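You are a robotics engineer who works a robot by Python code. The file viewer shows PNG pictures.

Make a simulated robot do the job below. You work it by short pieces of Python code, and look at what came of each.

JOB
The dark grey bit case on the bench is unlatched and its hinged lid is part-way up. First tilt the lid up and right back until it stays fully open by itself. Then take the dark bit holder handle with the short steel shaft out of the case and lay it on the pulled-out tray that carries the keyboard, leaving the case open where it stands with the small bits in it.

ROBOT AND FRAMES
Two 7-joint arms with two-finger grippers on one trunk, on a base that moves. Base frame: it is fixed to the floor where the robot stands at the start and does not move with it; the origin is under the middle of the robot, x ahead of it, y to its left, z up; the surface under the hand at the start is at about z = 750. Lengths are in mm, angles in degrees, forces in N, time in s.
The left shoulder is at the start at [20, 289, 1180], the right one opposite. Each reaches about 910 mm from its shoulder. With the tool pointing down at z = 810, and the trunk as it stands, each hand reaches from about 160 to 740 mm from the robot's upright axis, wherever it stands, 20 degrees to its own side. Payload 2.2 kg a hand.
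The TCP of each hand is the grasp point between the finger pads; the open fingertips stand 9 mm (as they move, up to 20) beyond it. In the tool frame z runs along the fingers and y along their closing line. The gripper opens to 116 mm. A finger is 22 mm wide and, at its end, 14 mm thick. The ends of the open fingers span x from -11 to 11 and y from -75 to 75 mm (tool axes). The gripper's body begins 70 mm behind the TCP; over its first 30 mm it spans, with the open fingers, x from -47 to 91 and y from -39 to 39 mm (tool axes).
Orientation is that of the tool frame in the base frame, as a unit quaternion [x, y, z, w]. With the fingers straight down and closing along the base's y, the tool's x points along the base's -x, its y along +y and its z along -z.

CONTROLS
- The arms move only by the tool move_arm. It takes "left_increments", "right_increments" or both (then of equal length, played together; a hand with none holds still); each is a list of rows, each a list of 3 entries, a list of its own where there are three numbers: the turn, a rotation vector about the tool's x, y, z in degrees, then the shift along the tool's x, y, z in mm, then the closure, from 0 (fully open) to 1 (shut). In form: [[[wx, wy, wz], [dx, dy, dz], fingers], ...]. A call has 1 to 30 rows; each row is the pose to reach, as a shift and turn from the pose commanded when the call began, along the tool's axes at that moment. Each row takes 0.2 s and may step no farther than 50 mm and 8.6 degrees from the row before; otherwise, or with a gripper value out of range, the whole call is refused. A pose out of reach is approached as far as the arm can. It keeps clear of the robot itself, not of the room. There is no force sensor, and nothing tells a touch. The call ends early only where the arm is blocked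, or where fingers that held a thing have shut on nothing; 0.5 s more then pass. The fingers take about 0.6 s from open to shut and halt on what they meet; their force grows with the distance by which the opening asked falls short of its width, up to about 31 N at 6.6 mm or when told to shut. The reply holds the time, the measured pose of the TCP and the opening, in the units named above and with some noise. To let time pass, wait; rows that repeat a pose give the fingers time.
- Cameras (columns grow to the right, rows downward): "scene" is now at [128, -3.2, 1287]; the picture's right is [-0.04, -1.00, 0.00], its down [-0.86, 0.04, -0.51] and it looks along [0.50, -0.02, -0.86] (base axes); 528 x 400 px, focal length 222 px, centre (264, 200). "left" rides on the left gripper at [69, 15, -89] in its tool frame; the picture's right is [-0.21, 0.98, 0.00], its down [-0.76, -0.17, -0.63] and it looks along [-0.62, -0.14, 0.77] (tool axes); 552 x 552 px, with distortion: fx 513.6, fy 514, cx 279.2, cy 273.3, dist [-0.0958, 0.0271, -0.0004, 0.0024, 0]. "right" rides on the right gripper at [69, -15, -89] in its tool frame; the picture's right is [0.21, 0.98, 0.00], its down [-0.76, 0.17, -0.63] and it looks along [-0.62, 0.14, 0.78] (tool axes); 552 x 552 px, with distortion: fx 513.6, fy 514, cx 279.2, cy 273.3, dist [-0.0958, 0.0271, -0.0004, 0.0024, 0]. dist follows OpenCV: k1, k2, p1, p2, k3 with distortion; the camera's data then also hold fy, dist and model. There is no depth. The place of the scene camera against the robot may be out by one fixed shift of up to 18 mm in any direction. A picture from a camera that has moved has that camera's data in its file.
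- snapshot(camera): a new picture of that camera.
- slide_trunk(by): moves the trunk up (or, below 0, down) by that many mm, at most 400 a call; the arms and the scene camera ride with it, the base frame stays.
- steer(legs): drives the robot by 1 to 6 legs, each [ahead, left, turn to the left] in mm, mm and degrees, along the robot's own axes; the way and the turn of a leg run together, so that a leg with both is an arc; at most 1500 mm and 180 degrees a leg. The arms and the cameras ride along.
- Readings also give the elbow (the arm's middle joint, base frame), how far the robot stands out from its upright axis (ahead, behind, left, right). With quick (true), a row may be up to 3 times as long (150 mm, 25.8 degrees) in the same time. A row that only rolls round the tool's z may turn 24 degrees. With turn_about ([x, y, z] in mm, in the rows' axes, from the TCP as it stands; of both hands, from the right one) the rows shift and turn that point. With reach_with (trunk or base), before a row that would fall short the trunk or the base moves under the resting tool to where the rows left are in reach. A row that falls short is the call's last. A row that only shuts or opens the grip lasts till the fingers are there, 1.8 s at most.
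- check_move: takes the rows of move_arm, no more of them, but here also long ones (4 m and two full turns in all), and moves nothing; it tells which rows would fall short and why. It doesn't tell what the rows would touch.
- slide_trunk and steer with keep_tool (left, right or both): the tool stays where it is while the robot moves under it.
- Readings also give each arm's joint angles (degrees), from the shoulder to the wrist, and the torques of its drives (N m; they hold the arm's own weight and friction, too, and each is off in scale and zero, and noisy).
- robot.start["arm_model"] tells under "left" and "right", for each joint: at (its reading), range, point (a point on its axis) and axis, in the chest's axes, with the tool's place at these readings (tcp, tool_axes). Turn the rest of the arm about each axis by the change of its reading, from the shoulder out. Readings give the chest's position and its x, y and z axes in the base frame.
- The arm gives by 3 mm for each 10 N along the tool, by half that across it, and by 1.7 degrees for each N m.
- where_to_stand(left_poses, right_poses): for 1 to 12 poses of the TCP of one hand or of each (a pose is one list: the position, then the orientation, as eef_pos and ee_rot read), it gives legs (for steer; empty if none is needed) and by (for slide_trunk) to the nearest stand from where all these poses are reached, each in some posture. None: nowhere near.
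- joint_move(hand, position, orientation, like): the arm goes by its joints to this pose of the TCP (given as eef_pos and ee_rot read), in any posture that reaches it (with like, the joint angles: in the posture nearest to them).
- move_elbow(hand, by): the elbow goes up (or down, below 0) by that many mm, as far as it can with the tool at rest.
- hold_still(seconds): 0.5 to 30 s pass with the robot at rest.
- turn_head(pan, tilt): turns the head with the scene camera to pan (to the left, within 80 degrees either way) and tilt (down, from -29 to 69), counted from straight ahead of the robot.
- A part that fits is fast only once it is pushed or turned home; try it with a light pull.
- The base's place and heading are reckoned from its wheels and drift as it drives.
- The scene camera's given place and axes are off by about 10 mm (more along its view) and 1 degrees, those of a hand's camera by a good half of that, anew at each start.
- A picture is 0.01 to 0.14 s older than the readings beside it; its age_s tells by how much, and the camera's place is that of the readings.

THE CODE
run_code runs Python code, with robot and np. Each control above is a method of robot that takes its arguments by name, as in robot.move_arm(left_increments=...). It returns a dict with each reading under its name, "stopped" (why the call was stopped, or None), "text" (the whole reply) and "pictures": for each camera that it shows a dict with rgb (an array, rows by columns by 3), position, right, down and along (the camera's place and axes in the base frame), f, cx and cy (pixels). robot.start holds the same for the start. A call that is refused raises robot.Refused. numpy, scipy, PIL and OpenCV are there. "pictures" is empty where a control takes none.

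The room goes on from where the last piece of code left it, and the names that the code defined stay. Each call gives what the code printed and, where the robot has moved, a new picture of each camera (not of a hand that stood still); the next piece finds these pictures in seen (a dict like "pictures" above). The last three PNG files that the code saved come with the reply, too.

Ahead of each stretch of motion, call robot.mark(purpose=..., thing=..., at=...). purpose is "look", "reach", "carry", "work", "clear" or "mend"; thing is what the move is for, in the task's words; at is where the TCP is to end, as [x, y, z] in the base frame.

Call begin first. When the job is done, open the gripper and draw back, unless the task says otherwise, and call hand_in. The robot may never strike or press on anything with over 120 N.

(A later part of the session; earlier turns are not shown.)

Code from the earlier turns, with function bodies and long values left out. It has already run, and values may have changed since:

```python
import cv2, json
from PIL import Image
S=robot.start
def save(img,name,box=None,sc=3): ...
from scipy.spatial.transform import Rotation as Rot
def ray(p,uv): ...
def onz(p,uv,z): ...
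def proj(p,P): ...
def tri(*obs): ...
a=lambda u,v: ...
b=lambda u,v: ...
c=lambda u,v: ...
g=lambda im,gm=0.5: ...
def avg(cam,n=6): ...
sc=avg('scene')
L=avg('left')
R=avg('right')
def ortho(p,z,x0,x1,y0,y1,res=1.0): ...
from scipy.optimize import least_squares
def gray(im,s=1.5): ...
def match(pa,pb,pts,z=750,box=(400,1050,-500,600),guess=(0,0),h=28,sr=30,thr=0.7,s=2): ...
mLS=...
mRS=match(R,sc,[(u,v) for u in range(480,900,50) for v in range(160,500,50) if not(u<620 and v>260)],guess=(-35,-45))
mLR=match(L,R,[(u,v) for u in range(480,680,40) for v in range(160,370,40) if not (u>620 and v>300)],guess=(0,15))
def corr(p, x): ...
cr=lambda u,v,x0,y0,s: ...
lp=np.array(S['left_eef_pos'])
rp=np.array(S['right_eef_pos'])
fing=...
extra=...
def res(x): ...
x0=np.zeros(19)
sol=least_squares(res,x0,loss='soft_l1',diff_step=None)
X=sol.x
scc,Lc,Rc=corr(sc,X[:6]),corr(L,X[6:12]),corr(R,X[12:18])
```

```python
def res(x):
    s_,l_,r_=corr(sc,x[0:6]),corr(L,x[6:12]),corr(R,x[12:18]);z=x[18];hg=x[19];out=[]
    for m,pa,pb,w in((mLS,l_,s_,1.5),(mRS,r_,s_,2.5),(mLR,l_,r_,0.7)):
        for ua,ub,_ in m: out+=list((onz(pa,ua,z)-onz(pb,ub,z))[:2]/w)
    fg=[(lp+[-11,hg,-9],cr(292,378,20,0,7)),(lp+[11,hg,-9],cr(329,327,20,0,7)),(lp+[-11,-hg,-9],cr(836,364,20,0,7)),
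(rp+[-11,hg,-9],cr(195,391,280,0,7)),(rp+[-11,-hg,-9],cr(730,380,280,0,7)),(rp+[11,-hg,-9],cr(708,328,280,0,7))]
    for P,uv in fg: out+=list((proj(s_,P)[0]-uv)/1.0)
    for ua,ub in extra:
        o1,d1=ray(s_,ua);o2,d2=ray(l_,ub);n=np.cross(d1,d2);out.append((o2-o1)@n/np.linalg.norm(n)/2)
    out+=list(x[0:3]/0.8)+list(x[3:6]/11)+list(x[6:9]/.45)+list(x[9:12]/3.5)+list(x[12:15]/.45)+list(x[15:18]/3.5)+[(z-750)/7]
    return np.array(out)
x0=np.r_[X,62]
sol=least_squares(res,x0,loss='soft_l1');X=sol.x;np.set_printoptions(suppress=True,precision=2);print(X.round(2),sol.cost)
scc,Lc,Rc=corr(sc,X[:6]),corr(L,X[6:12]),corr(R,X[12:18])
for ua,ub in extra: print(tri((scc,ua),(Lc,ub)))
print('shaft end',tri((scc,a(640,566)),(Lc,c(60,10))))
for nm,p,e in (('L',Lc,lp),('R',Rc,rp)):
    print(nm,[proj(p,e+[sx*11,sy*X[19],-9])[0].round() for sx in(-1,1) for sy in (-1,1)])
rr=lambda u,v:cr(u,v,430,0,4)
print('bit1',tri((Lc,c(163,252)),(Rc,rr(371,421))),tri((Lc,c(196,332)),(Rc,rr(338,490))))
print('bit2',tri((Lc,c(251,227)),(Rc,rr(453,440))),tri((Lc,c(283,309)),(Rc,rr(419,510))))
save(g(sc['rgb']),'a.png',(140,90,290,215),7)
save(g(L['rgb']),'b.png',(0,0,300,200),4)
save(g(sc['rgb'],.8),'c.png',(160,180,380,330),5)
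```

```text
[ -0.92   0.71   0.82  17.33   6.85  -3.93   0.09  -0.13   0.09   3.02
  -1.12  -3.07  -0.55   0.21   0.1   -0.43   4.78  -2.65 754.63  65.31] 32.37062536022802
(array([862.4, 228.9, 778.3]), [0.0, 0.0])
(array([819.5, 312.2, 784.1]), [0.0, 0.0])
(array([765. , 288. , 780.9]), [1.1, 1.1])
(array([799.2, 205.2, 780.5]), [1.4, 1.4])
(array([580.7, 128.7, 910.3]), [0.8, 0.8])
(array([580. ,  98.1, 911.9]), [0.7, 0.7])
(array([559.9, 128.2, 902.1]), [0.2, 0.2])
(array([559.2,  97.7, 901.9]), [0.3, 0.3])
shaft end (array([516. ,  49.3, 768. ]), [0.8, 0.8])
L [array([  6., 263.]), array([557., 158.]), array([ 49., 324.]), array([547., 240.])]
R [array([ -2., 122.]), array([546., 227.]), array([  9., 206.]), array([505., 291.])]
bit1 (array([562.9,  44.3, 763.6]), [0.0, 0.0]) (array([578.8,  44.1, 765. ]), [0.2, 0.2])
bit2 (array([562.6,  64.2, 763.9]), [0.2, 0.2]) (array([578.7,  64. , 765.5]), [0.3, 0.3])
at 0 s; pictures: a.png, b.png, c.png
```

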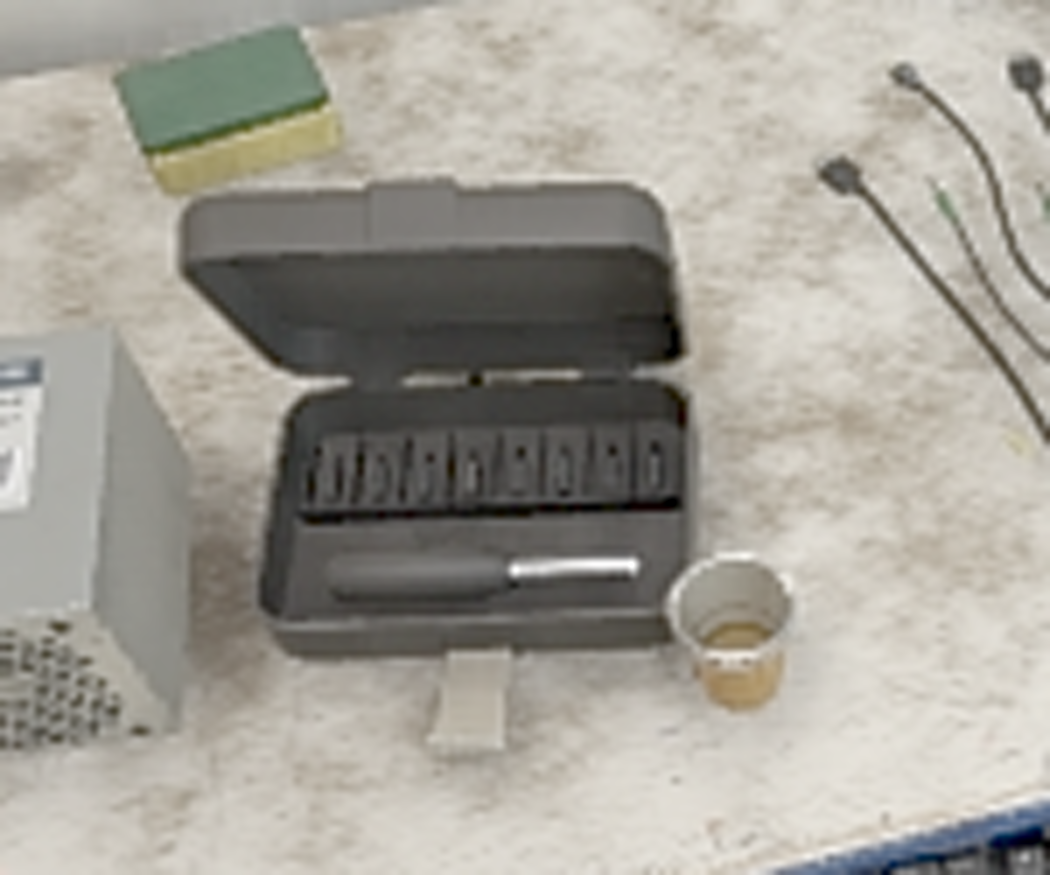

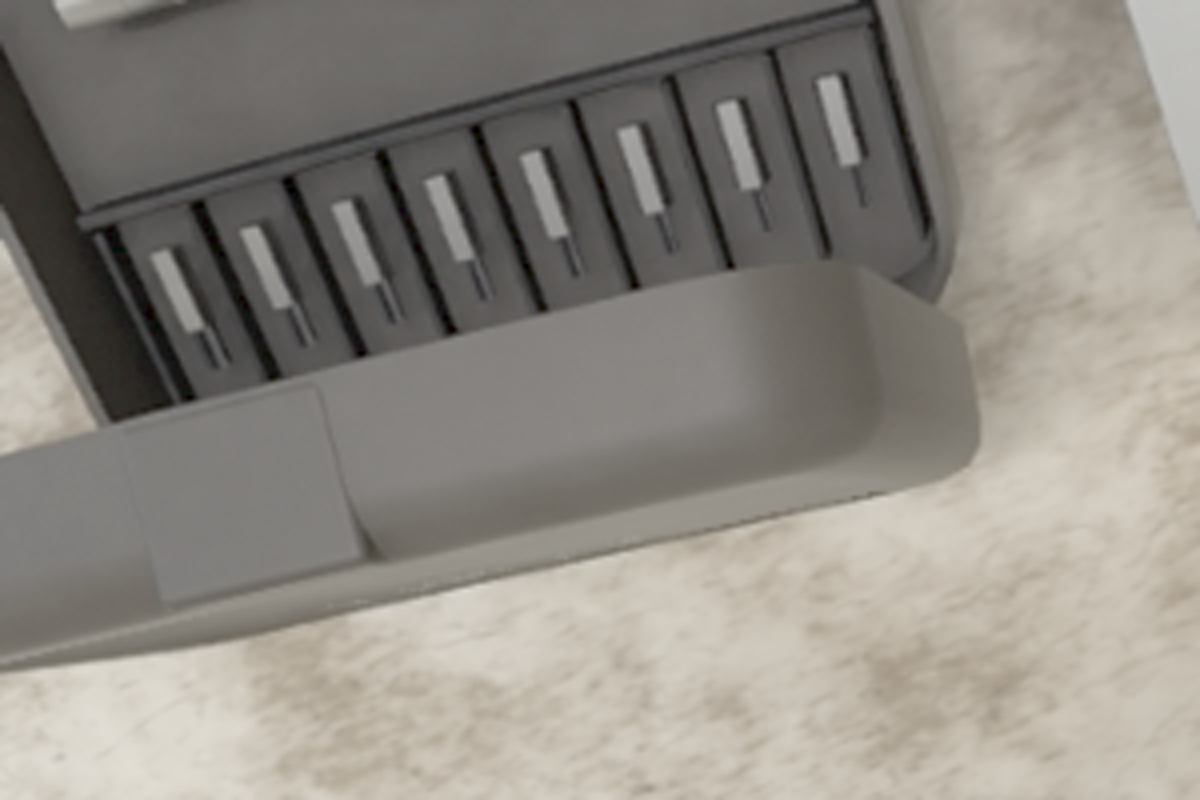

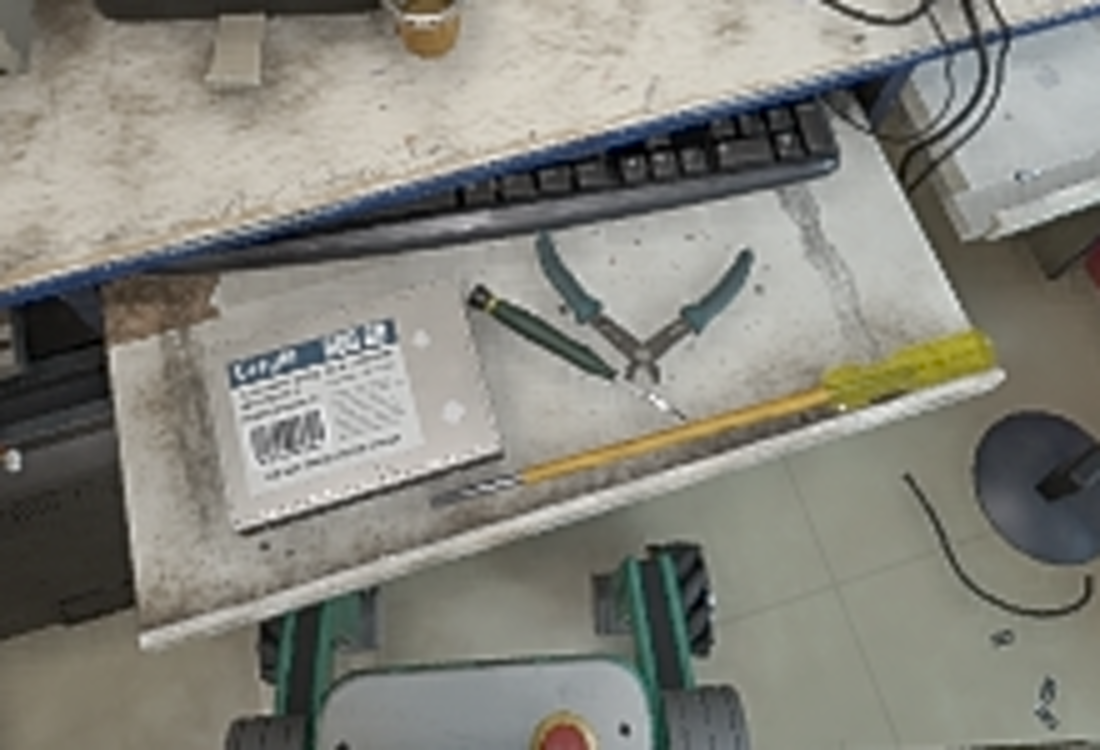

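```python
zt=754
print('front bottom',onz(scc,a(400,652),zt),onz(scc,a(620,645),zt))
for z in (778,784,790):
    print(z,'front rim',onz(scc,a(320,622),z),onz(scc,a(640,612),z),'back rim',onz(scc,a(440,386),z),onz(scc,a(540,383),z),'hinge',onz(scc,a(475,378),z),'left',onz(scc,a(262,570),z),'right',onz(scc,a(697,500),z))
    print('   L right rim',onz(Lc,c(5,235),z),onz(Lc,c(100,422),z),'R right rim inner',onz(Rc,rr(488,170),z),onz(Rc,rr(300,530),z))
print('handle',[onz(scc,a(*uv),768) for uv in [(328,579),(420,575),(508,571),(640,566)]])
print('handle width',onz(scc,a(420,553),768),onz(scc,a(420,598),768))
print('divider',onz(Lc,c(82,215),766),onz(Lc,c(865,5),766))
print('cup',onz(scc,a(740,685),zt),[onz(scc,a(732,606),z) for z in(800,810,820)])
print('psu',tri((scc,a(112,322)),(Lc,(303,67))),onz(scc,a(180,728),zt))
print('bench edge',[onz(scc,b(*uv),zt) for uv in [(0,292),(400,183),(800,78)]])
for z in (620,650,680):
    print(z,'tray',[onz(scc,b(*uv),z)[:2] for uv in [(140,645),(1003,378),(105,300),(870,135),(835,172),(300,262)]])
Image.fromarray(ortho(scc,650,100,600,-400,300,.6)).save('a.png')
```

```text
front bottom [487.51 149.65 754.  ] [485.8   59.43 754.  ]
778 front rim [487.16 174.95 778.  ] [484.75  48.18 778.  ] back rim [610.45 136.92 778.  ] [609.76  93.42 778.  ] hinge [614.3  121.97 778.  ] left [514.31 201.29 778.  ] right [540.51  25.18 778.  ]
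   L right rim [549.43  22.86 778.  ] [587.89  22.69 778.  ] R right rim inner [507.05  34.08 778.  ] [584.88  32.88 778.  ]
784 front rim [482.82 172.65 784.  ] [480.44  47.37 784.  ] back rim [604.66 135.07 784.  ] [603.98  92.08 784.  ] hinge [608.47 120.3  784.  ] left [509.65 198.68 784.  ] right [535.55  24.65 784.  ]
   L right rim [548.51  26.39 784.  ] [586.39  26.22 784.  ] R right rim inner [506.19  30.7  784.  ] [582.88  29.52 784.  ]
790 front rim [478.49 170.35 790.  ] [476.13  46.57 790.  ] back rim [598.87 133.22 790.  ] [598.19  90.74 790.  ] hinge [602.63 118.62 790.  ] left [505.   196.07 790.  ] right [530.58  24.11 790.  ]
   L right rim [547.59  29.92 790.  ] [584.89  29.75 790.  ] R right rim inner [505.33  27.31 790.  ] [580.88  26.15 790.  ]
handle [array([515.89, 177.95, 768.  ]), array([515.78, 140.34, 768.  ]), array([515.76, 104.23, 768.  ]), array([515.22,  49.82, 768.  ])]
handle width [527.18 141.27 768.  ] [504.07 139.38 768.  ]
divider [551.75  33.06 766.  ] [552.67 194.05 766.  ]
cup [463.36  10.36 754.  ] [array([469.75,  10.11, 800.  ]), array([462.55,   9.49, 810.  ]), array([455.36,   8.87, 820.  ])]
psu (array([591.2, 248.7, 840.6]), [0.1, 0.1]) [455.83 234.07 754.  ]
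bench edge [array([325.12, 227.77, 754.  ]), array([373.85,  27.07, 754.  ]), array([ 425.65, -196.41,  754.  ])]
620 tray [array([170.45, 180.79]), array([ 286.05, -325.04]), array([367.7 , 223.73]), array([ 455.29, -280.03]), array([ 429.06, -250.72]), array([385.92, 102.92])]
650 tray [array([168.16, 171.75]), array([ 278.55, -311.32]), array([356.53, 212.76]), array([ 440.18, -268.34]), array([ 415.13, -240.35]), array([373.93,  97.39])]
680 tray [array([165.86, 162.71]), array([ 271.05, -297.61]), array([345.36, 201.79]), array([ 425.07, -256.66]), array([ 401.21, -229.98]), array([361.94,  91.85])]
at 0 s; pictures: a.png
```

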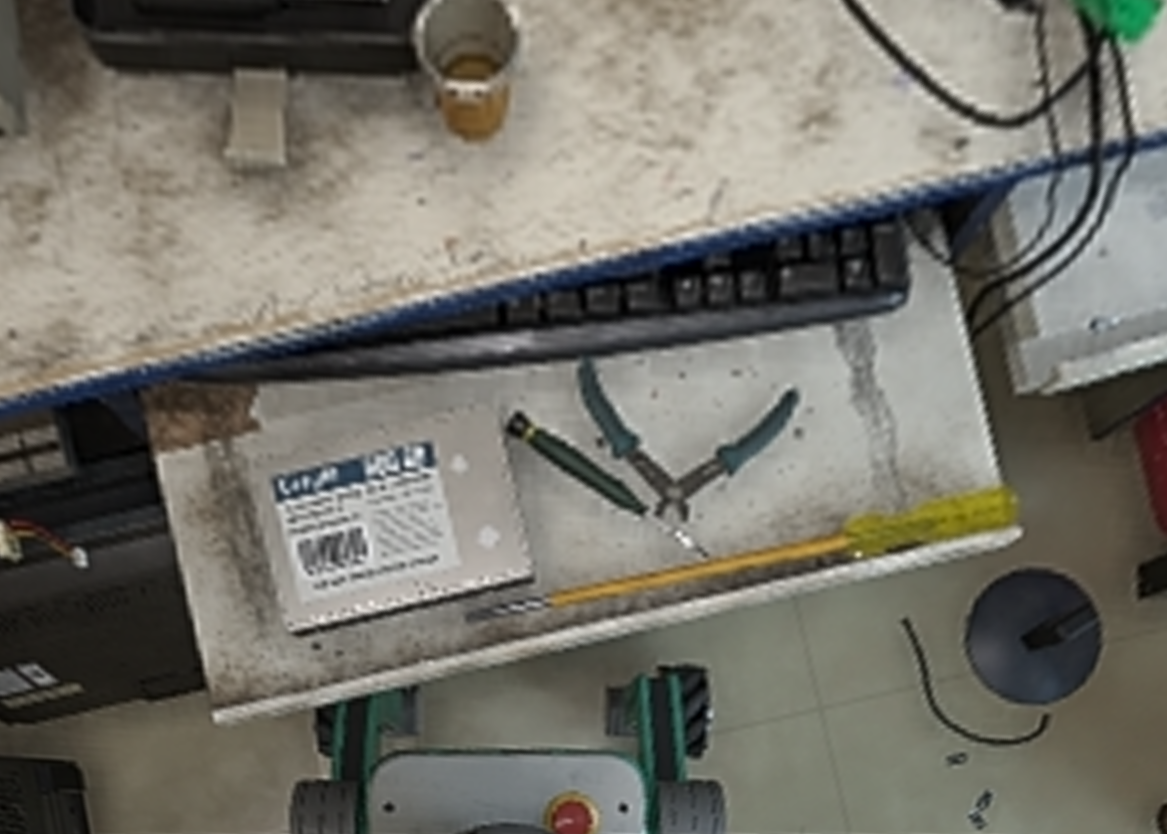

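```python
def Rdown(head,tilt=None):
    # tool pointing down, tool x (camera side) toward heading
    h=np.radians(head);x=np.array([np.cos(h),np.sin(h),0]);z=np.array([0,0,-1.]);return Rot.from_matrix(np.stack([x,np.cross(z,x),z],1))
cmd={'left':[np.array(S['left_eef_pos'],float),Rot.from_quat(S['left_ee_rot']),0.],'right':[np.array(S['right_eef_pos'],float),Rot.from_quat(S['right_ee_rot']),0.]}
def rows_of(hand,poses):
    p0,r0,_=cmd[hand]
    return [[np.degrees((r0.inv()*r).as_rotvec()).tolist(),r0.inv().apply(np.array(p,float)-p0).tolist(),float(c_)] for p,r,c_ in poses]
W=[([516,130,903],Rdown(90),.74),([650,130,900],Rdown(90),.74),([516,130,880],Rdown(90),.74),([516,130,780],Rdown(90),.74),([516,130,900],Rdown(90),.74),([324,-192,850],Rdown(134),.74),([324,-192,665],Rdown(134),.74)]
print(robot.check_move(left_increments=rows_of('left',W))['text'])
W2=[([516,130,950],Rdown(270),.74),([516,130,780],Rdown(270),.74),([516,130,900],Rdown(270),.74),([355,-225,850],Rdown(134),.74),([355,-225,665],Rdown(134),.74)]
print(robot.check_move(right_increments=rows_of('right',W2))['text'])
```

```text
left hand would fall short: row 7 (row 7: the arm would meet the robot's body; short by 67.0 mm and 0.0 degrees; no clear posture reaches the last pose from here; it does with the base 0.0 mm ahead and -100.0 to the left; it does with the tool turned by [-21.0, 22.0, 0.0] degrees about the base axes; with reach_with the robot looks for a place from which the rows are in reach)
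every row is in reach
at 0 s; pictures: scene
```

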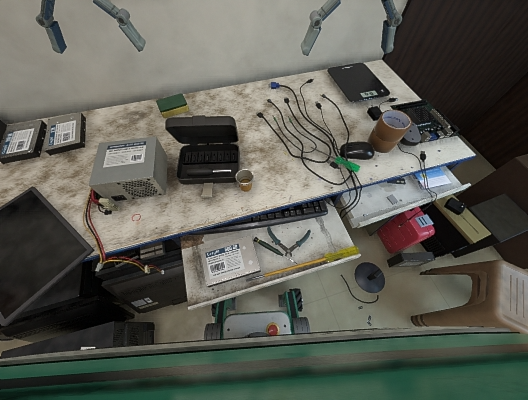

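```python
from scipy.spatial.transform import Slerp
from scipy.interpolate import PchipInterpolator
def path(hand,wps,step=38,astep=7.5,n=None):
    pts=[cmd[hand]]+[[np.array(p,float),r,c_] for p,r,c_ in wps]
    d=[max(np.linalg.norm(q[0]-p[0])/step,np.degrees((p[1].inv()*q[1]).magnitude())/astep,1e-3) for p,q in zip(pts,pts[1:])]
    s=np.r_[0,np.cumsum(d)]
    fp=PchipInterpolator(s,np.array([p[0] for p in pts]));fr=Slerp(s,Rot.concatenate([p[1] for p in pts]))
    if n is None: n=int(np.ceil(s[-1]+1.4))
    w=np.ones(n)
    if n>=3: w[0]=.5;w[-1]=.4
    if n>=6: w[1]=.9;w[-2]=.8
    t=np.minimum(np.cumsum(w)/w.sum()*s[-1],s[-1])
    return [(fp(x),fr(x),float(np.interp(x,s,[p[2] for p in pts]))) for x in t]
def run(**kw):
    r=robot.move_arm(**{h+'_increments':rows_of(h,ps) for h,ps in kw.items()})
    for h,ps in kw.items():
        cmd[h]=[np.array(ps[-1][0],float),ps[-1][1],ps[-1][2]]
        print(h,'cmd',cmd[h][0],'meas',r[h+'_eef_pos'],'roterr',np.degrees((cmd[h][1].inv()*Rot.from_quat(r[h+'_ee_rot'])).as_rotvec()),'gap',r[h+'_finger_gap'],'\n  q',r[h+'_joint angles'],'tq',r[h+'_joint torques'])
    print('t',r['t'],'stopped',r['stopped'],'chest',r['chest position'])
    if r['stopped']: print(r['text'])
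    return r
robot.mark(purpose='reach',thing='lid of the bit case',at=[503,113,904])
r=run(left=path('left',[([515,140,960],Rdown(180),1),([503,113,904],Rdown(180),1)]))
```

```text
left cmd [503. 113. 904.] meas [503.5, 114.1, 905.0] roterr [-0.23  0.   -0.  ] gap 0.0 
  q [130.2, -14.6, 13.8, 96.5, -3.1, -32.0, 22.6] tq [20.55, 5.16, -1.96, -4.53, 0.01, -0.11, -0.07]
t 2.7 stopped None chest [5.1, -1.6, 1178.5]
at 3 s; pictures: scene, left
```

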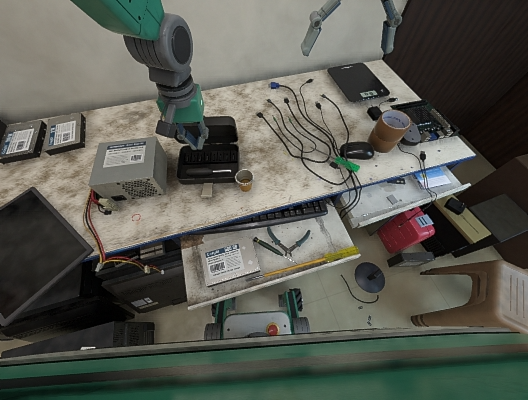

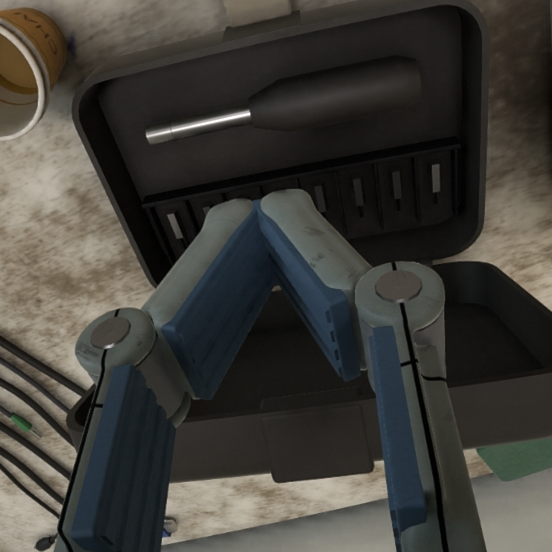

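```python
L1=avg('left');sc1=avg('scene');r1=r
L1c=corr(L1,X[6:12])
def toolpt(p,rd,hand,uv,x=11):
    o,d=ray(p,uv);Rq=Rot.from_quat(rd[hand+'_ee_rot']);o=Rq.inv().apply(o-np.array(rd[hand+'_eef_pos']));d=Rq.inv().apply(d)
    return o+d*(x-o[0])/d[0]
for nm,uv in dict(tipR=(259,201),padR_top=(348,377),tipR_out=(300,190),knR=(399,286),knR_out=(444,290),distR_out=(365,262),tipL=(255,201),padL_top=(200,398),knL=(109,333),tipL_out=(212,210)).items():
    print(nm,toolpt(L1c,r,'left',uv),toolpt(L1c,r,'left',uv,-11))
save(g(L1['rgb'],.6),'a.png',None,2)
save(g(sc1['rgb'],.6),'b.png',(140,70,290,215),7)
```

```text
tipR [11.    0.6  14.69] [-11.    -6.11  52.68]
padR_top [ 11.    16.08 -41.17] [-11.    14.95 -23.33]
tipR_out [11.   10.57 16.1 ] [-11.     7.46  54.59]
knR [ 11.    26.88 -23.03] [-11.    29.65   1.35]
knR_out [ 11.    33.95 -25.87] [-11.    39.27  -2.52]
distR_out [ 11.    21.99 -14.87] [-11.    22.99  12.44]
tipL [11.   -0.39 15.06] [-11.    -7.46  53.17]
padL_top [ 11.    -7.13 -41.26] [-11.   -16.63 -23.45]
knL [ 11.   -27.7  -22.94] [-11.   -44.63   1.47]
tipL_out [ 11.   -11.1   14.81] [-11.   -22.03  52.83]
at 3 s; pictures: a.png, b.png
```

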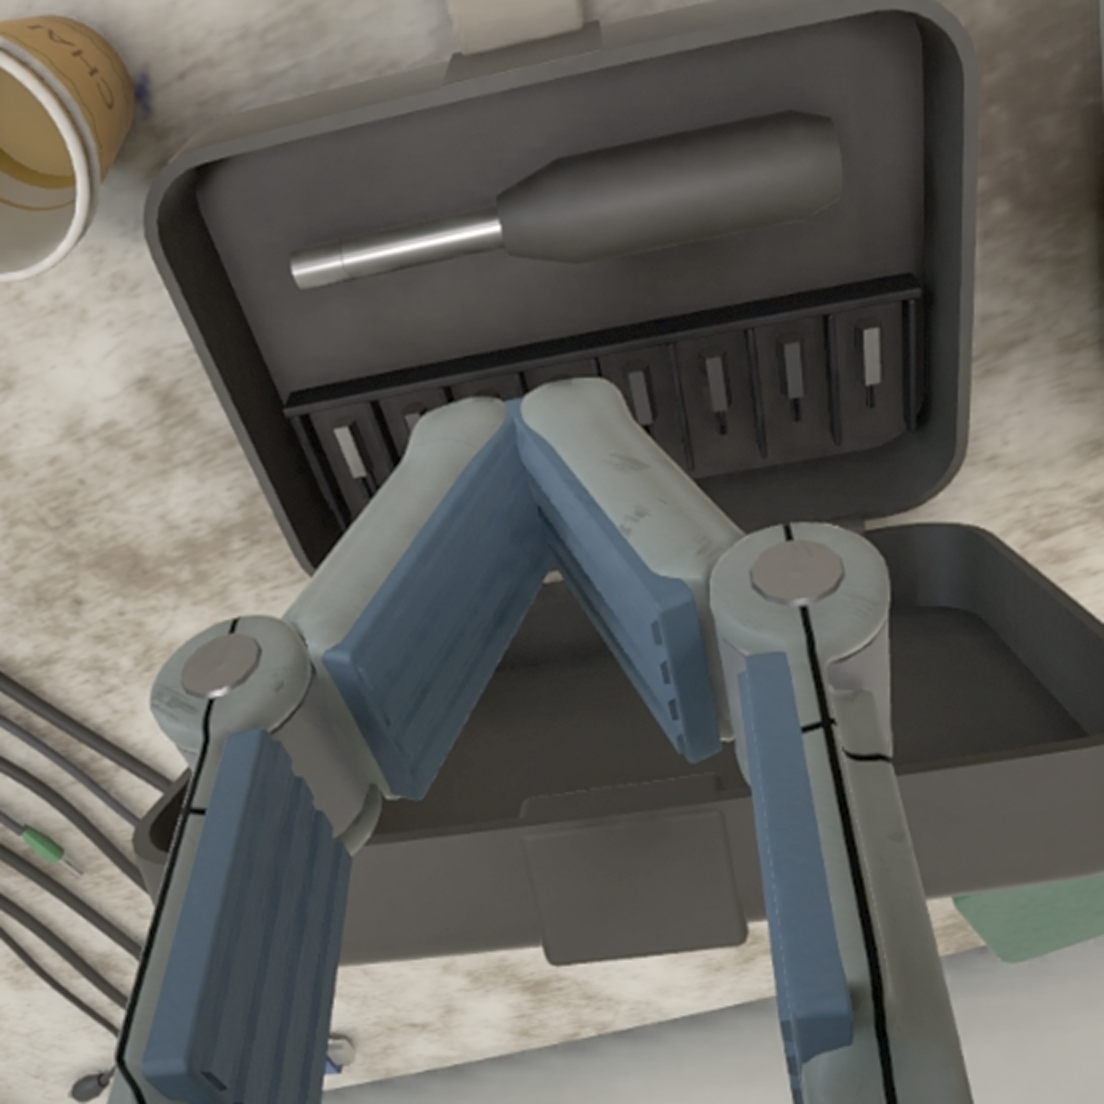

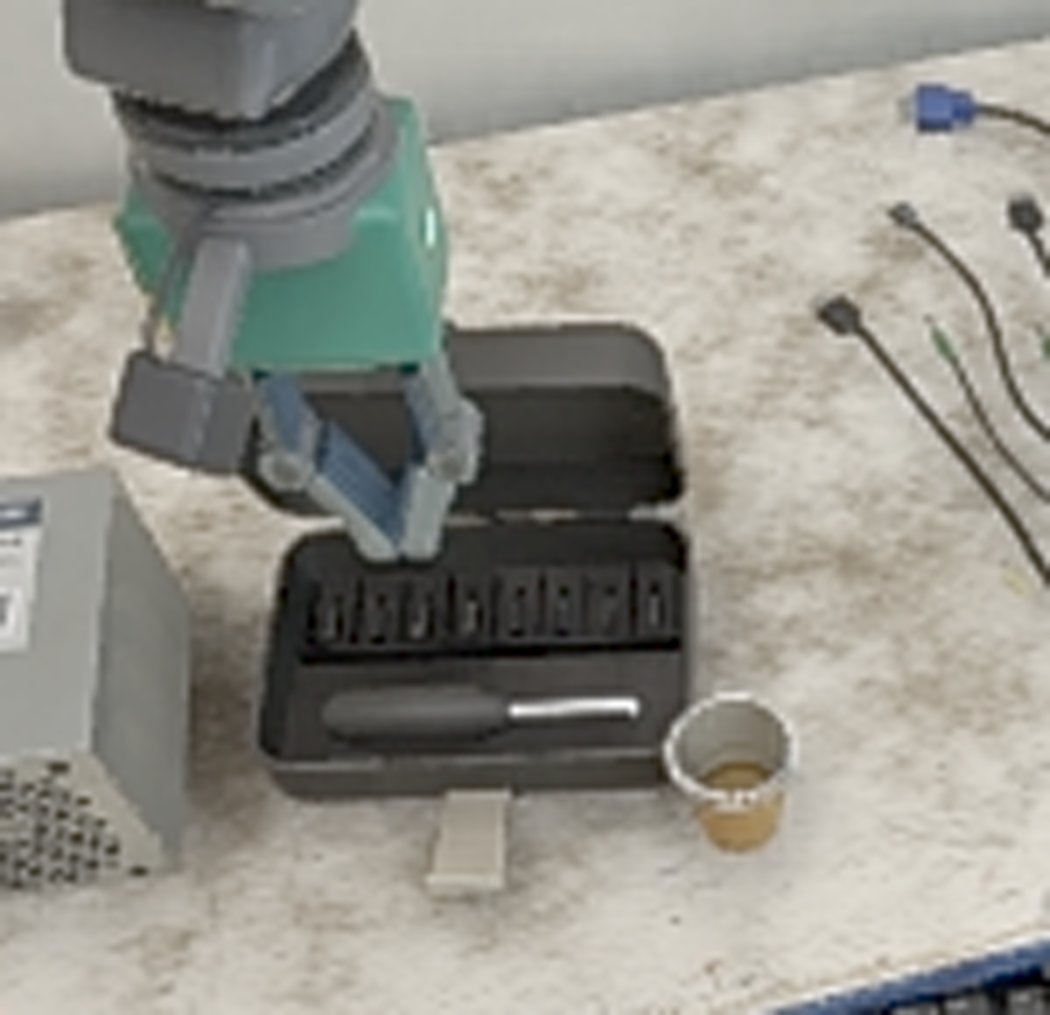

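```python
d2=lambda u,v:cr(u,v,0,0,2)
views={'s0':(sc,0),'l0':(L,1),'r0':(R,2),'l1':(L1,1),'s1':(sc1,0)}
tracks={
'bit1a':{'l0':c(163,252),'r0':rr(371,421),'l1':d2(342,428)},
'bit1b':{'l0':c(196,332),'r0':rr(338,490),'l1':d2(359,476)},
'bit8a':{'l0':c(830,76),'l1':d2(871,328)},
'bit8b':{'l0':c(851,166),'l1':d2(872,384)},
'bit7a':{'l0':c(728,101),'l1':d2(793,342)},
'bit7b':{'l0':c(752,190),'l1':d2(796,397)},
'bit6a':{'l0':c(628,126),'l1':d2(714,356)},
'bit6b':{'l0':c(655,213),'l1':d2(719,410)},
'tabTL':{'l0':c(365,555),'s0':a(367,185),'l1':d2(746,943)},
'tabTR':{'l0':c(165,603),'s0':a(453,179),'l1':d2(551,966)},
'tabBL':{'l0':c(318,388),'s0':a(370,243),'l1':d2(721,811)},
'tabBR':{'l0':c(122,432),'s0':a(458,240),'l1':d2(521,830)},
'shaftend':{'s0':a(640,566),'l1':d2(294,271)},
'shaftroot':{'s0':a(509,571),'l1':d2(501,232)},
'divR':{'l0':c(82,222),'l1':d2(285,410)},
'divL':{'l0':c(870,15),'l1':d2(920,292)},
}
for i,(ua,ub) in enumerate(extra[:4]): tracks['sp%d'%i]={'s0':ua,'l0':ub}
def cams(x): return {k:corr(p,x[6*i:6*i+6]) for k,(p,i) in views.items()}
def tri0(obs):
    A=np.zeros((3,3));b_=np.zeros(3)
    for p,uv in obs:
        o,d=ray(p,uv);w=(p['f']/np.linalg.norm(o-[540,100,800]))**2;M=(np.eye(3)-np.outer(d,d))*w;A+=M;b_+=M@o
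    return np.linalg.solve(A,b_)
def res2(x):
    out=list(res(x));C=cams(x)
    for k,t in tracks.items():
        P=tri0([(C[v],uv) for v,uv in t.items()])
        for v,uv in t.items(): out+=list((proj(C[v],P)[0]-uv)/(0.6 if v[0]=='s' else 1.0))
    # symmetry of shut fingers
    kR=toolpt(C['l1'],r1,'left',d2(796,571));kL=toolpt(C['l1'],r1,'left',d2(220,663));tp=toolpt(C['l1'],r1,'left',d2(514,402))
    out+=[(kR[1]+kL[1])/.7,(kR[2]-kL[2])/.7,tp[1]/.5]
    return np.array(out)
sol=least_squares(res2,X,loss='soft_l1');X2=sol.x;print(X2,sol.cost)
C=cams(X2)
for k,t in tracks.items(): print(k,tri0([(C[v],uv) for v,uv in t.items()]),tri(*[(C[v],uv) for v,uv in t.items()])[1])
l1=C['l1']
for z in (780,784,788):
    print(z,'front inner',onz(l1,d2(400,117),z),onz(l1,d2(750,39),z),'outer',onz(l1,d2(750,22),z),'right',onz(l1,d2(230,400),z),onz(C['l0'],c(5,235),z),onz(C['r0'],rr(480,165),z),'back',onz(l1,d2(800,515),z),onz(C['s0'],a(440,386),z),'front s',onz(C['s0'],a(320,622),z))
print('floor',[(z,onz(l1,d2(923,150),z),onz(l1,d2(240,300),z),onz(l1,d2(800,452),z)) for z in (755,758)])
print('left rim inner',onz(l1,d2(964,150),784))
print('handle',[onz(l1,d2(*uv),768) for uv in [(294,271),(501,232),(562,158),(580,262),(790,112),(805,221),(840,165)]])
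```

```text
[ -1.04   0.78   0.93  15.75   5.85  -4.15   0.07  -0.15   0.23   3.25
  -1.44  -2.02  -0.53   0.16   0.19  -0.01   4.36  -1.99 753.55  65.21] 39.10440754690055
bit1a [563.27  45.02 762.54] [0.1, 0.1, 0.2]
bit1b [578.94  44.52 763.32] [0.3, 0.1, 0.3]
bit8a [564.07 184.3  763.66] [0.2, 0.2]
bit8b [580.3  183.78 764.  ] [0.1, 0.1]
bit7a [563.51 164.62 764.3 ] [0.0, 0.0]
bit7b [580.05 164.03 763.89] [0.2, 0.2]
bit6a [563.25 144.68 764.15] [0.1, 0.1]
bit6b [580.02 143.94 763.14] [0.1, 0.1]
tabTL [580.71 129.53 912.2 ] [0.4, 1.3, 1.0]
tabTR [580.34  98.67 912.35] [0.4, 0.7, 0.4]
tabBL [559.93 129.22 902.26] [0.1, 0.2, 0.3]
tabBR [559.14  98.84 901.25] [0.4, 0.7, 0.4]
shaftend [516.83  50.44 766.3 ] [0.2, 0.2]
shaftroot [517.13 101.51 770.79] [2.0, 2.0]
divR [553.13  33.31 765.23] [0.1, 0.1]
divL [554.64 195.43 767.67] [0.1, 0.1]
sp0 [863.21 228.71 777.36] [0.1, 0.1]
sp1 [820.5  312.14 783.24] [0.1, 0.1]
sp2 [765.13 288.68 779.86] [1.0, 1.0]
sp3 [799.03 205.91 778.98] [1.4, 1.4]
780 front inner [485.13  88.84 780.  ] [485.91 160.16 780.  ] outer [482.77 160.53 780.  ] right [539.49  27.62 780.  ] [549.18  25.27 780.  ] [506.39  30.91 780.  ] back [606.08 160.11 780.  ] [608.39 136.62 780.  ] front s [485.92 174.85 780.  ]
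784 front inner [484.14  89.67 784.  ] [484.91 159.65 784.  ] outer [481.83 160.02 784.  ] right [537.49  29.59 784.  ] [548.57  27.62 784.  ] [505.82  28.67 784.  ] back [602.83 159.6  784.  ] [604.55 135.39 784.  ] front s [483.03 173.32 784.  ]
788 front inner [483.15  90.49 788.  ] [483.9  159.15 788.  ] outer [480.88 159.5  788.  ] right [535.49  31.55 788.  ] [547.96  29.97 788.  ] [505.25  26.44 788.  ] back [599.59 159.1  788.  ] [600.7  134.17 788.  ] front s [480.15 171.8  788.  ]
floor [(755, array([524.92, 200.22, 755.  ]), array([525.14,  29.92, 755.  ]), array([603.9 , 164.96, 755.  ])), (758, array([523.76, 199.38, 758.  ]), array([523.98,  31.21, 758.  ]), array([601.75, 164.56, 758.  ]))]
left rim inner [515.38 200.5  784.  ]
handle [array([516.2 ,  51.05, 768.  ]), array([518.26, 101.06, 768.  ]), array([504.76, 118.39, 768.  ]), array([529.49, 117.19, 768.  ]), array([505.6 , 168.39, 768.  ]), array([530.87, 169.51, 768.  ]), array([519.49, 178.24, 768.  ])]
at 3 s; pictures: none, as the robot has not moved
```

```python
robot.mark(purpose='work',thing='lid of the bit case',at=[618,113,906])
r=run(left=path('left',[([548,113,902],Rdown(180),1),([597,113,908],Rdown(180),1),([618,113,906],Rdown(180),1)],step=13))
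L2=avg('left',3);sc2=avg('scene',3);R2=avg('right',3)
save(g(L2['rgb'],.6),'a.png',None,2)
save(g(sc2['rgb'],.6),'b.png',(140,70,290,215),7)
save(g(np.hstack([R['rgb'][:280,430:],R2['rgb'][:280,430:]]),.6),'c.png',None,4)
```

```text
left cmd [618. 113. 906.] meas [618.2, 113.7, 906.2] roterr [-0.23  0.   -0.  ] gap 0.0 
  q [116.4, -13.2, 10.0, 65.9, -4.5, -49.7, 19.1] tq [23.94, 3.01, -1.89, -6.55, 0.05, -0.29, 0.0]
t 5.7 stopped None chest [5.4, -0.4, 1179.8]
at 6 s; pictures: scene, left, a.png, b.png, c.png
```

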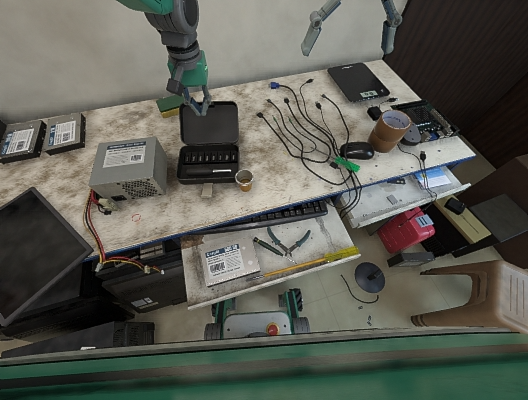

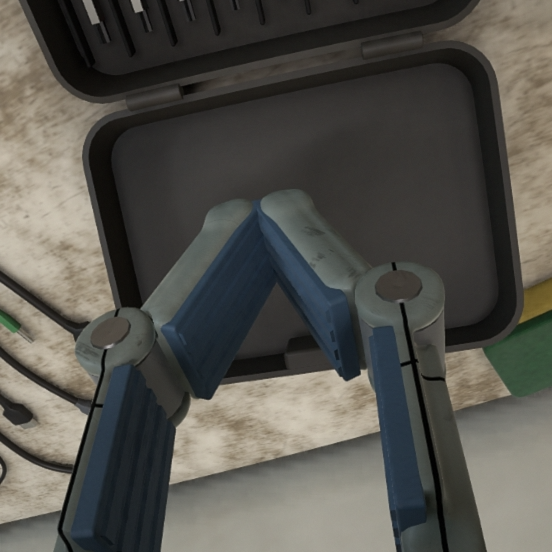

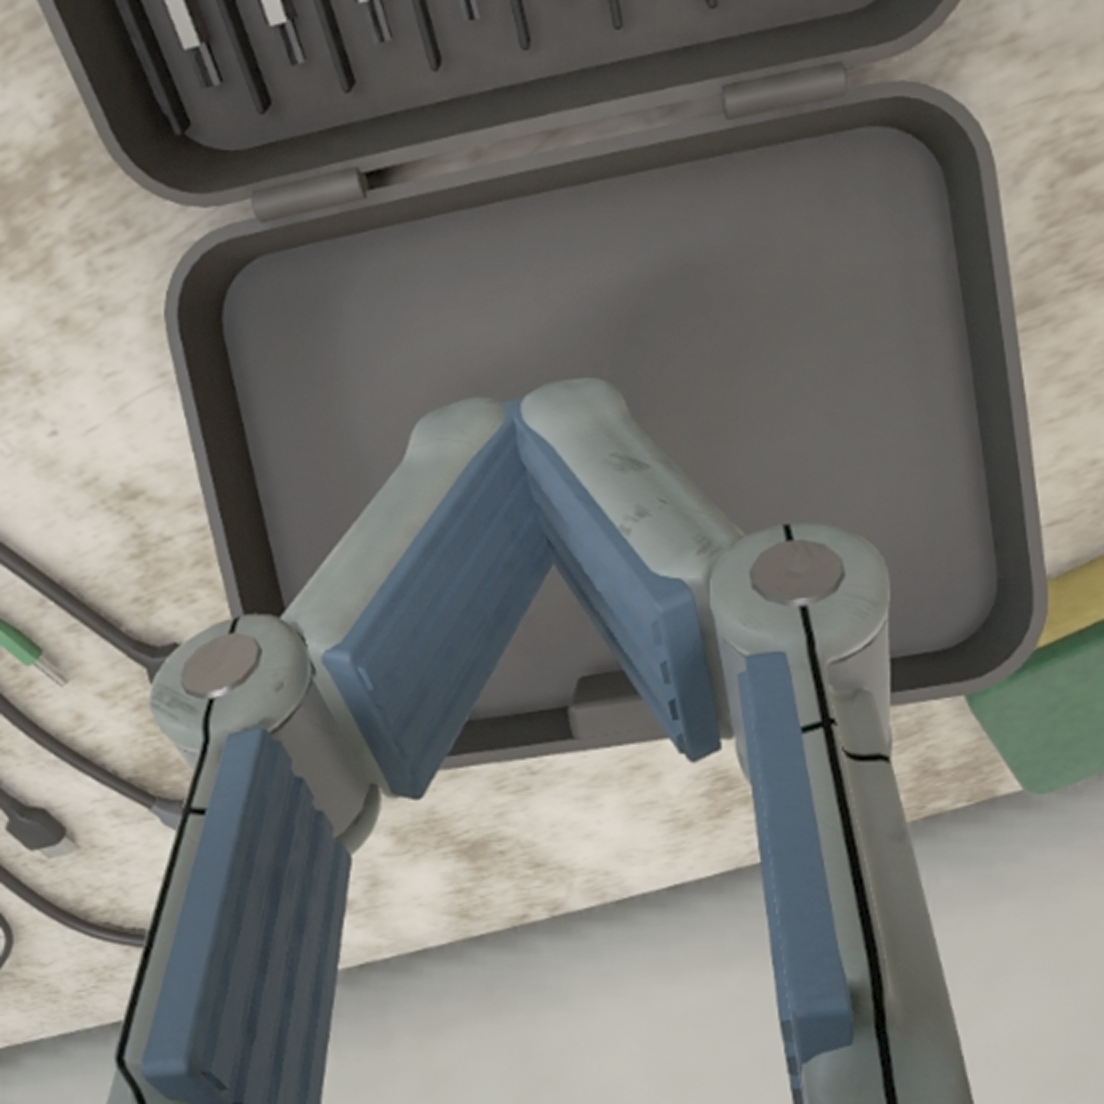

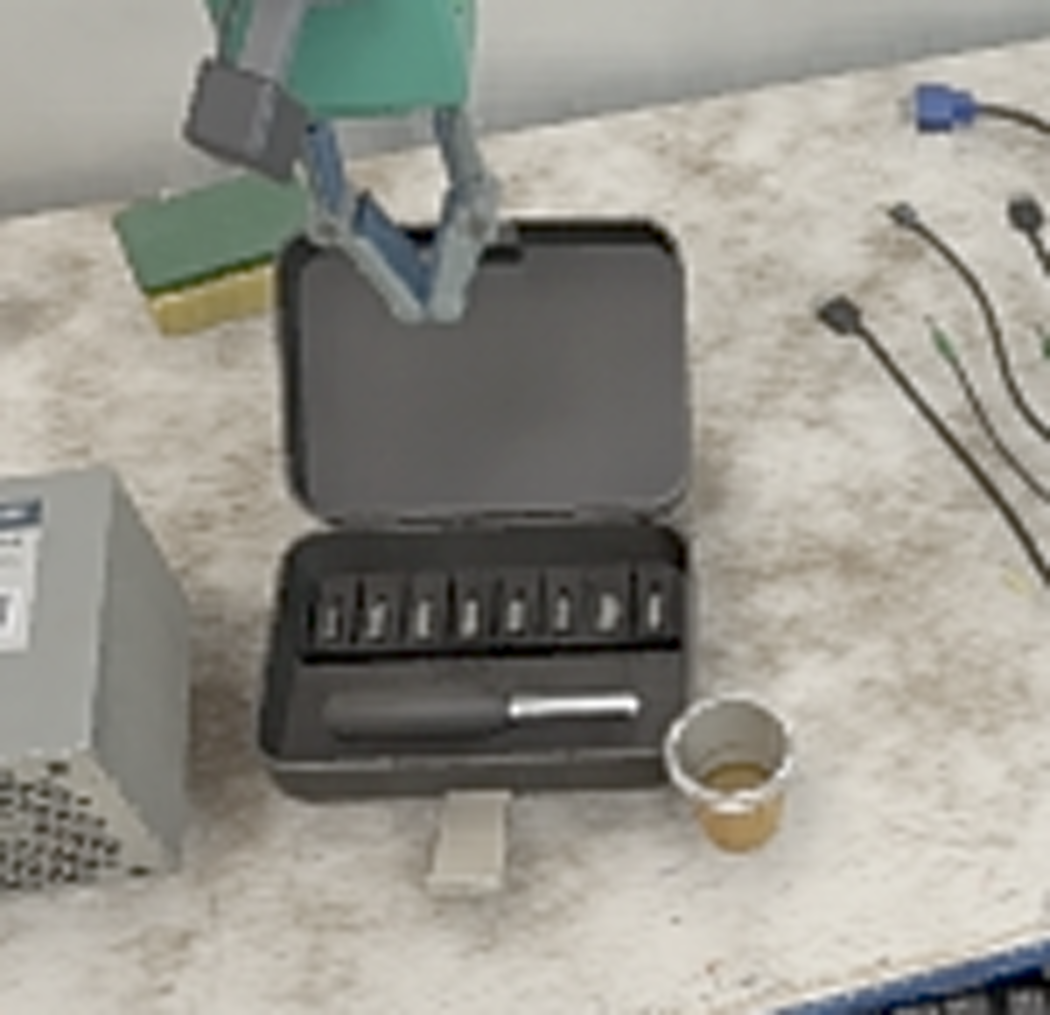

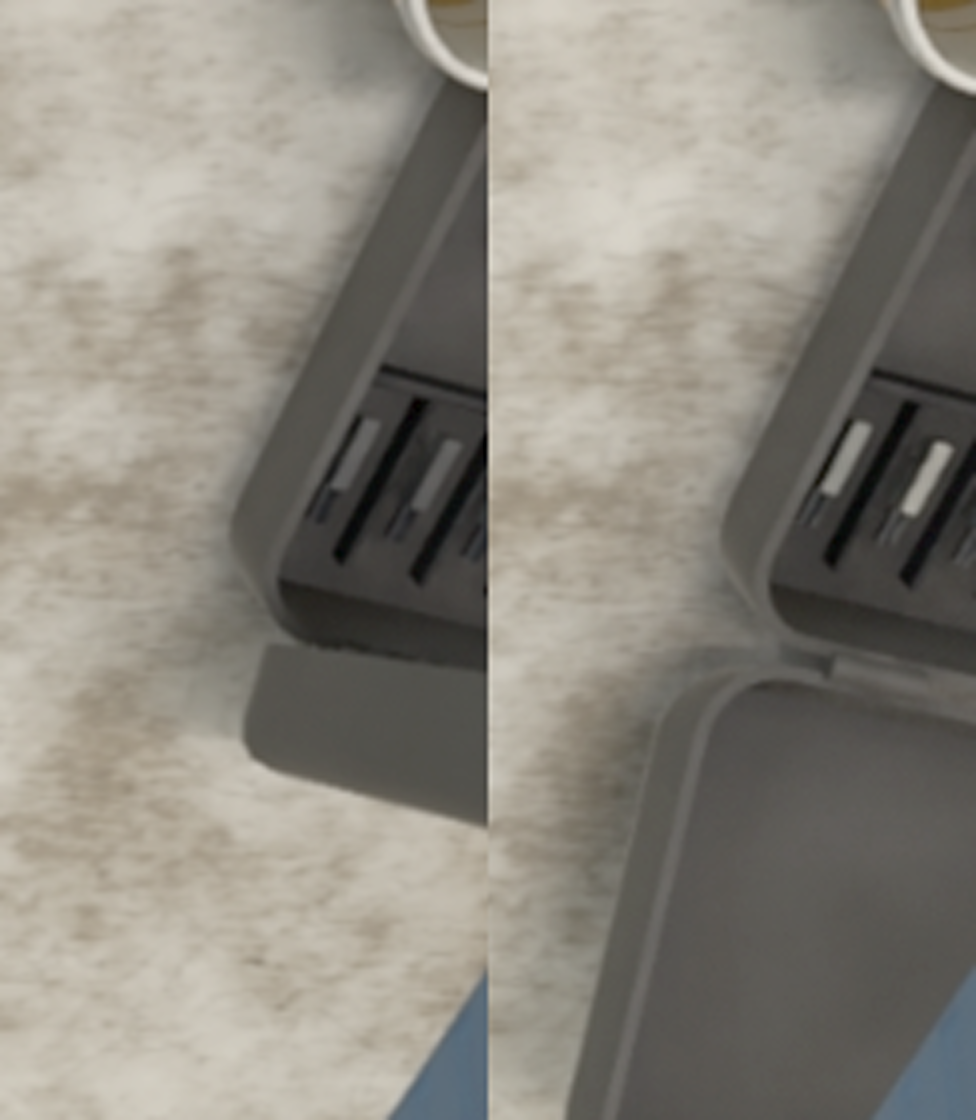

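```python
l2=corr(L2,X2[6:12]);s2=corr(sc2,X2[:6]);r2c=corr(R2,X2[12:18])
a2=lambda u,v:cr(u,v,140,70,7)
print('hinge',onz(l2,d2(310,195),785),onz(l2,d2(785,90),785),'bit1b',onz(l2,d2(189,46),763.5))
H=np.array([607.5,785])
for ang in (130,140,145,150,155,160,170):
    P=np.array([[H[0]-126*np.cos(np.radians(ang)),y,H[1]+126*np.sin(np.radians(ang))] for y in (70,170)])
    print(ang,((proj(l2,P)+.5)*2).round().tolist(),((proj(s2,P)-[140,70]+.5)*7).round().tolist())
print('handle',[onz(s2,a2(*uv),769) for uv in [(324,716),(510,709),(640,705)]])
for hd0,hd1,pl in ((90,134,[326,-194]),(270,314,[326,-194]),(270,134,[355,-225])):
    W2=[([480,60,930],Rdown(hd0),.74),([517,135,850],Rdown(hd0),.74),([517,135,778],Rdown(hd0),.74),([517,135,870],Rdown(hd0),.74),(pl+[850],Rdown(hd1),.74),(pl+[660],Rdown(hd1),.74)]
    print(hd0,hd1,robot.check_move(right_increments=rows_of('right',W2))['text'])
sc3=avg('scene',10);s3=corr(sc3,X2[:6])
im=ortho(s3,648,230,500,-350,-50,.3)
for x in range(250,500,50): cv2.line(im,(0,int((500-x)/.3)),(15,int((500-x)/.3)),(255,0,0),2);cv2.putText(im,str(x),(18,int((500-x)/.3)),0,.6,(255,0,0),2)
for y in range(-300,-50,50): cv2.line(im,(int((-50-y)/.3),0),(int((-50-y)/.3),15),(255,0,0),2);cv2.putText(im,str(y),(int((-50-y)/.3),35),0,.6,(255,0,0),2)
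Image.fromarray(im).save('a.png')
```

```text
hinge [610.97  63.08 785.  ] [611.67 162.15 785.  ] bit1b [580.14  42.35 763.5 ]
130 [[403.0, 795.0], [972.0, 711.0]] [[560.0, 195.0], [310.0, 204.0]]
140 [[436.0, 779.0], [944.0, 703.0]] [[567.0, 204.0], [326.0, 213.0]]
145 [[449.0, 765.0], [931.0, 693.0]] [[571.0, 212.0], [334.0, 221.0]]
150 [[460.0, 749.0], [918.0, 679.0]] [[575.0, 222.0], [342.0, 231.0]]
155 [[469.0, 730.0], [906.0, 662.0]] [[579.0, 234.0], [349.0, 242.0]]
160 [[476.0, 709.0], [895.0, 643.0]] [[583.0, 247.0], [357.0, 256.0]]
170 [[487.0, 662.0], [874.0, 599.0]] [[591.0, 279.0], [371.0, 287.0]]
handle [array([517.38, 179.47, 769.  ]), array([516.4, 103.3, 769. ]), array([515.25,  49.77, 769.  ])]
90 134 right hand would fall short: row 2, 3, 4 (row 2: the arm would meet the other arm; short by 37.0 mm and 0.0 degrees; another posture of the arm reaches the last pose; with reach_with the robot looks for a place from which the rows are in reach)
270 314 right hand would fall short: row 2, 3, 4 (row 2: the arm would meet the robot's body; short by 37.0 mm and 0.0 degrees; another posture of the arm reaches the last pose; with reach_with the robot looks for a place from which the rows are in reach)
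270 134 right hand would fall short: row 2, 3, 4, 5 (row 2: the arm would meet the robot's body; short by 37.0 mm and 0.0 degrees; another posture of the arm reaches the last pose; with reach_with the robot looks for a place from which the rows are in reach)
at 6 s; pictures: scene, a.png
```

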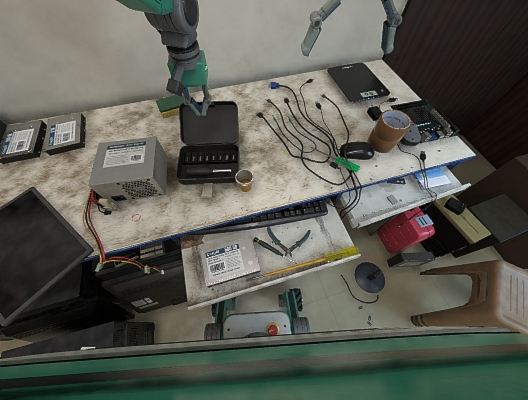

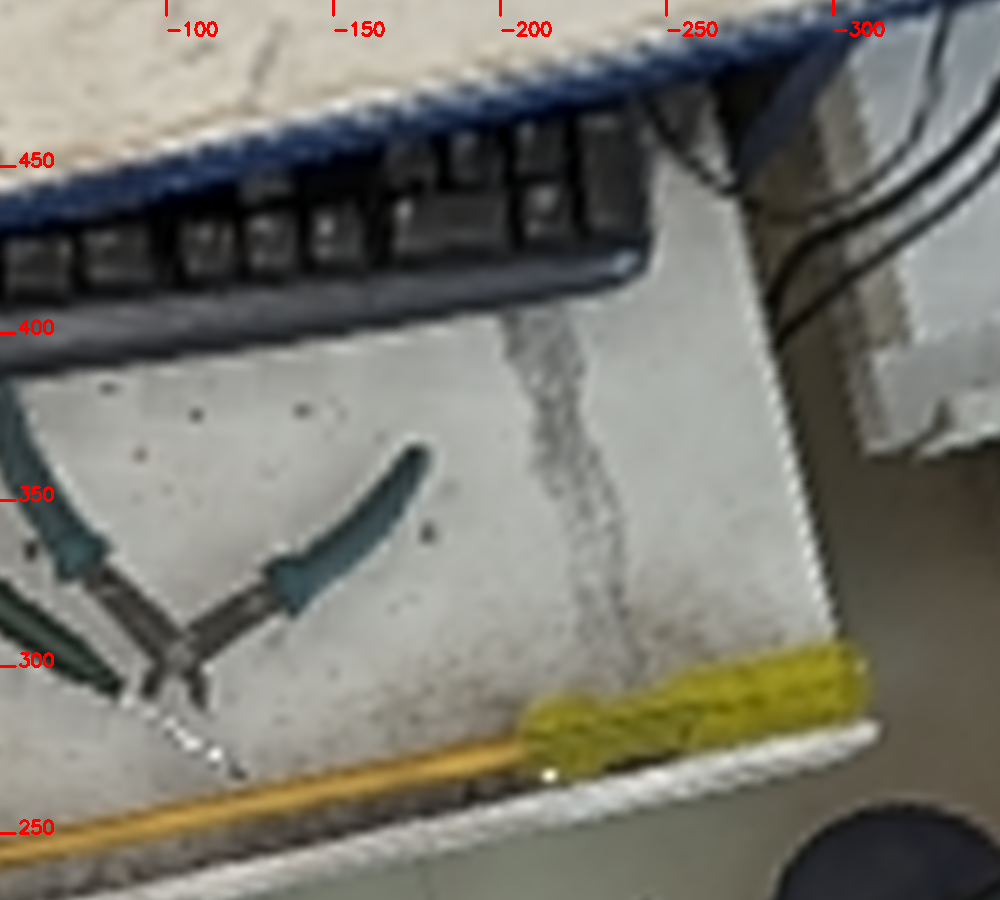

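```python
pr=path('right',[([516,95,905],Rdown(258),.72),([518,135,832],Rdown(270),.72)])
pl=path('left',[([590,150,975],Rdown(180),.7),([520,300,1065],Rdown(180),0)])
pl=pl+[pl[-1]]*(len(pr)-len(pl))
ck=robot.check_move(left_increments=rows_of('left',pl),right_increments=rows_of('right',pr))['text'];print(len(pr),ck)
if 'every row' in ck:
    robot.mark(purpose='reach',thing='bit holder handle',at=[518,135,832])
    r=run(left=pl,right=pr)
    R3=avg('right',4);L3=avg('left',4);sc3=avg('scene',4);r3=r
    save(g(R3['rgb'],.6),'a.png',None,2)
    save(g(L3['rgb'],.6),'b.png',(0,0,276,276),4)
```

```text
15 every row is in reach
left cmd [ 520.  300. 1065.] meas [519.7, 300.5, 1064.5] roterr [-0.11  0.    0.11] gap 114.7 
  q [148.1, 5.7, 3.9, 98.9, -9.3, -49.5, 6.3] tq [18.11, -1.05, -1.28, -6.63, 0.08, -0.27, 0.0]
right cmd [518. 135. 832.] meas [518.0, 133.2, 834.7] roterr [ 0.    0.16 -0.  ] gap 30.7 
  q [95.1, -22.6, 49.2, 50.1, -56.1, -62.1, -27.8] tq [13.93, 0.74, 3.48, -6.5, -0.02, -0.1, -0.11]
t 9.7 stopped None chest [4.6, 3.0, 1177.6]
at 10 s; pictures: scene, right, left, a.png, b.png
```

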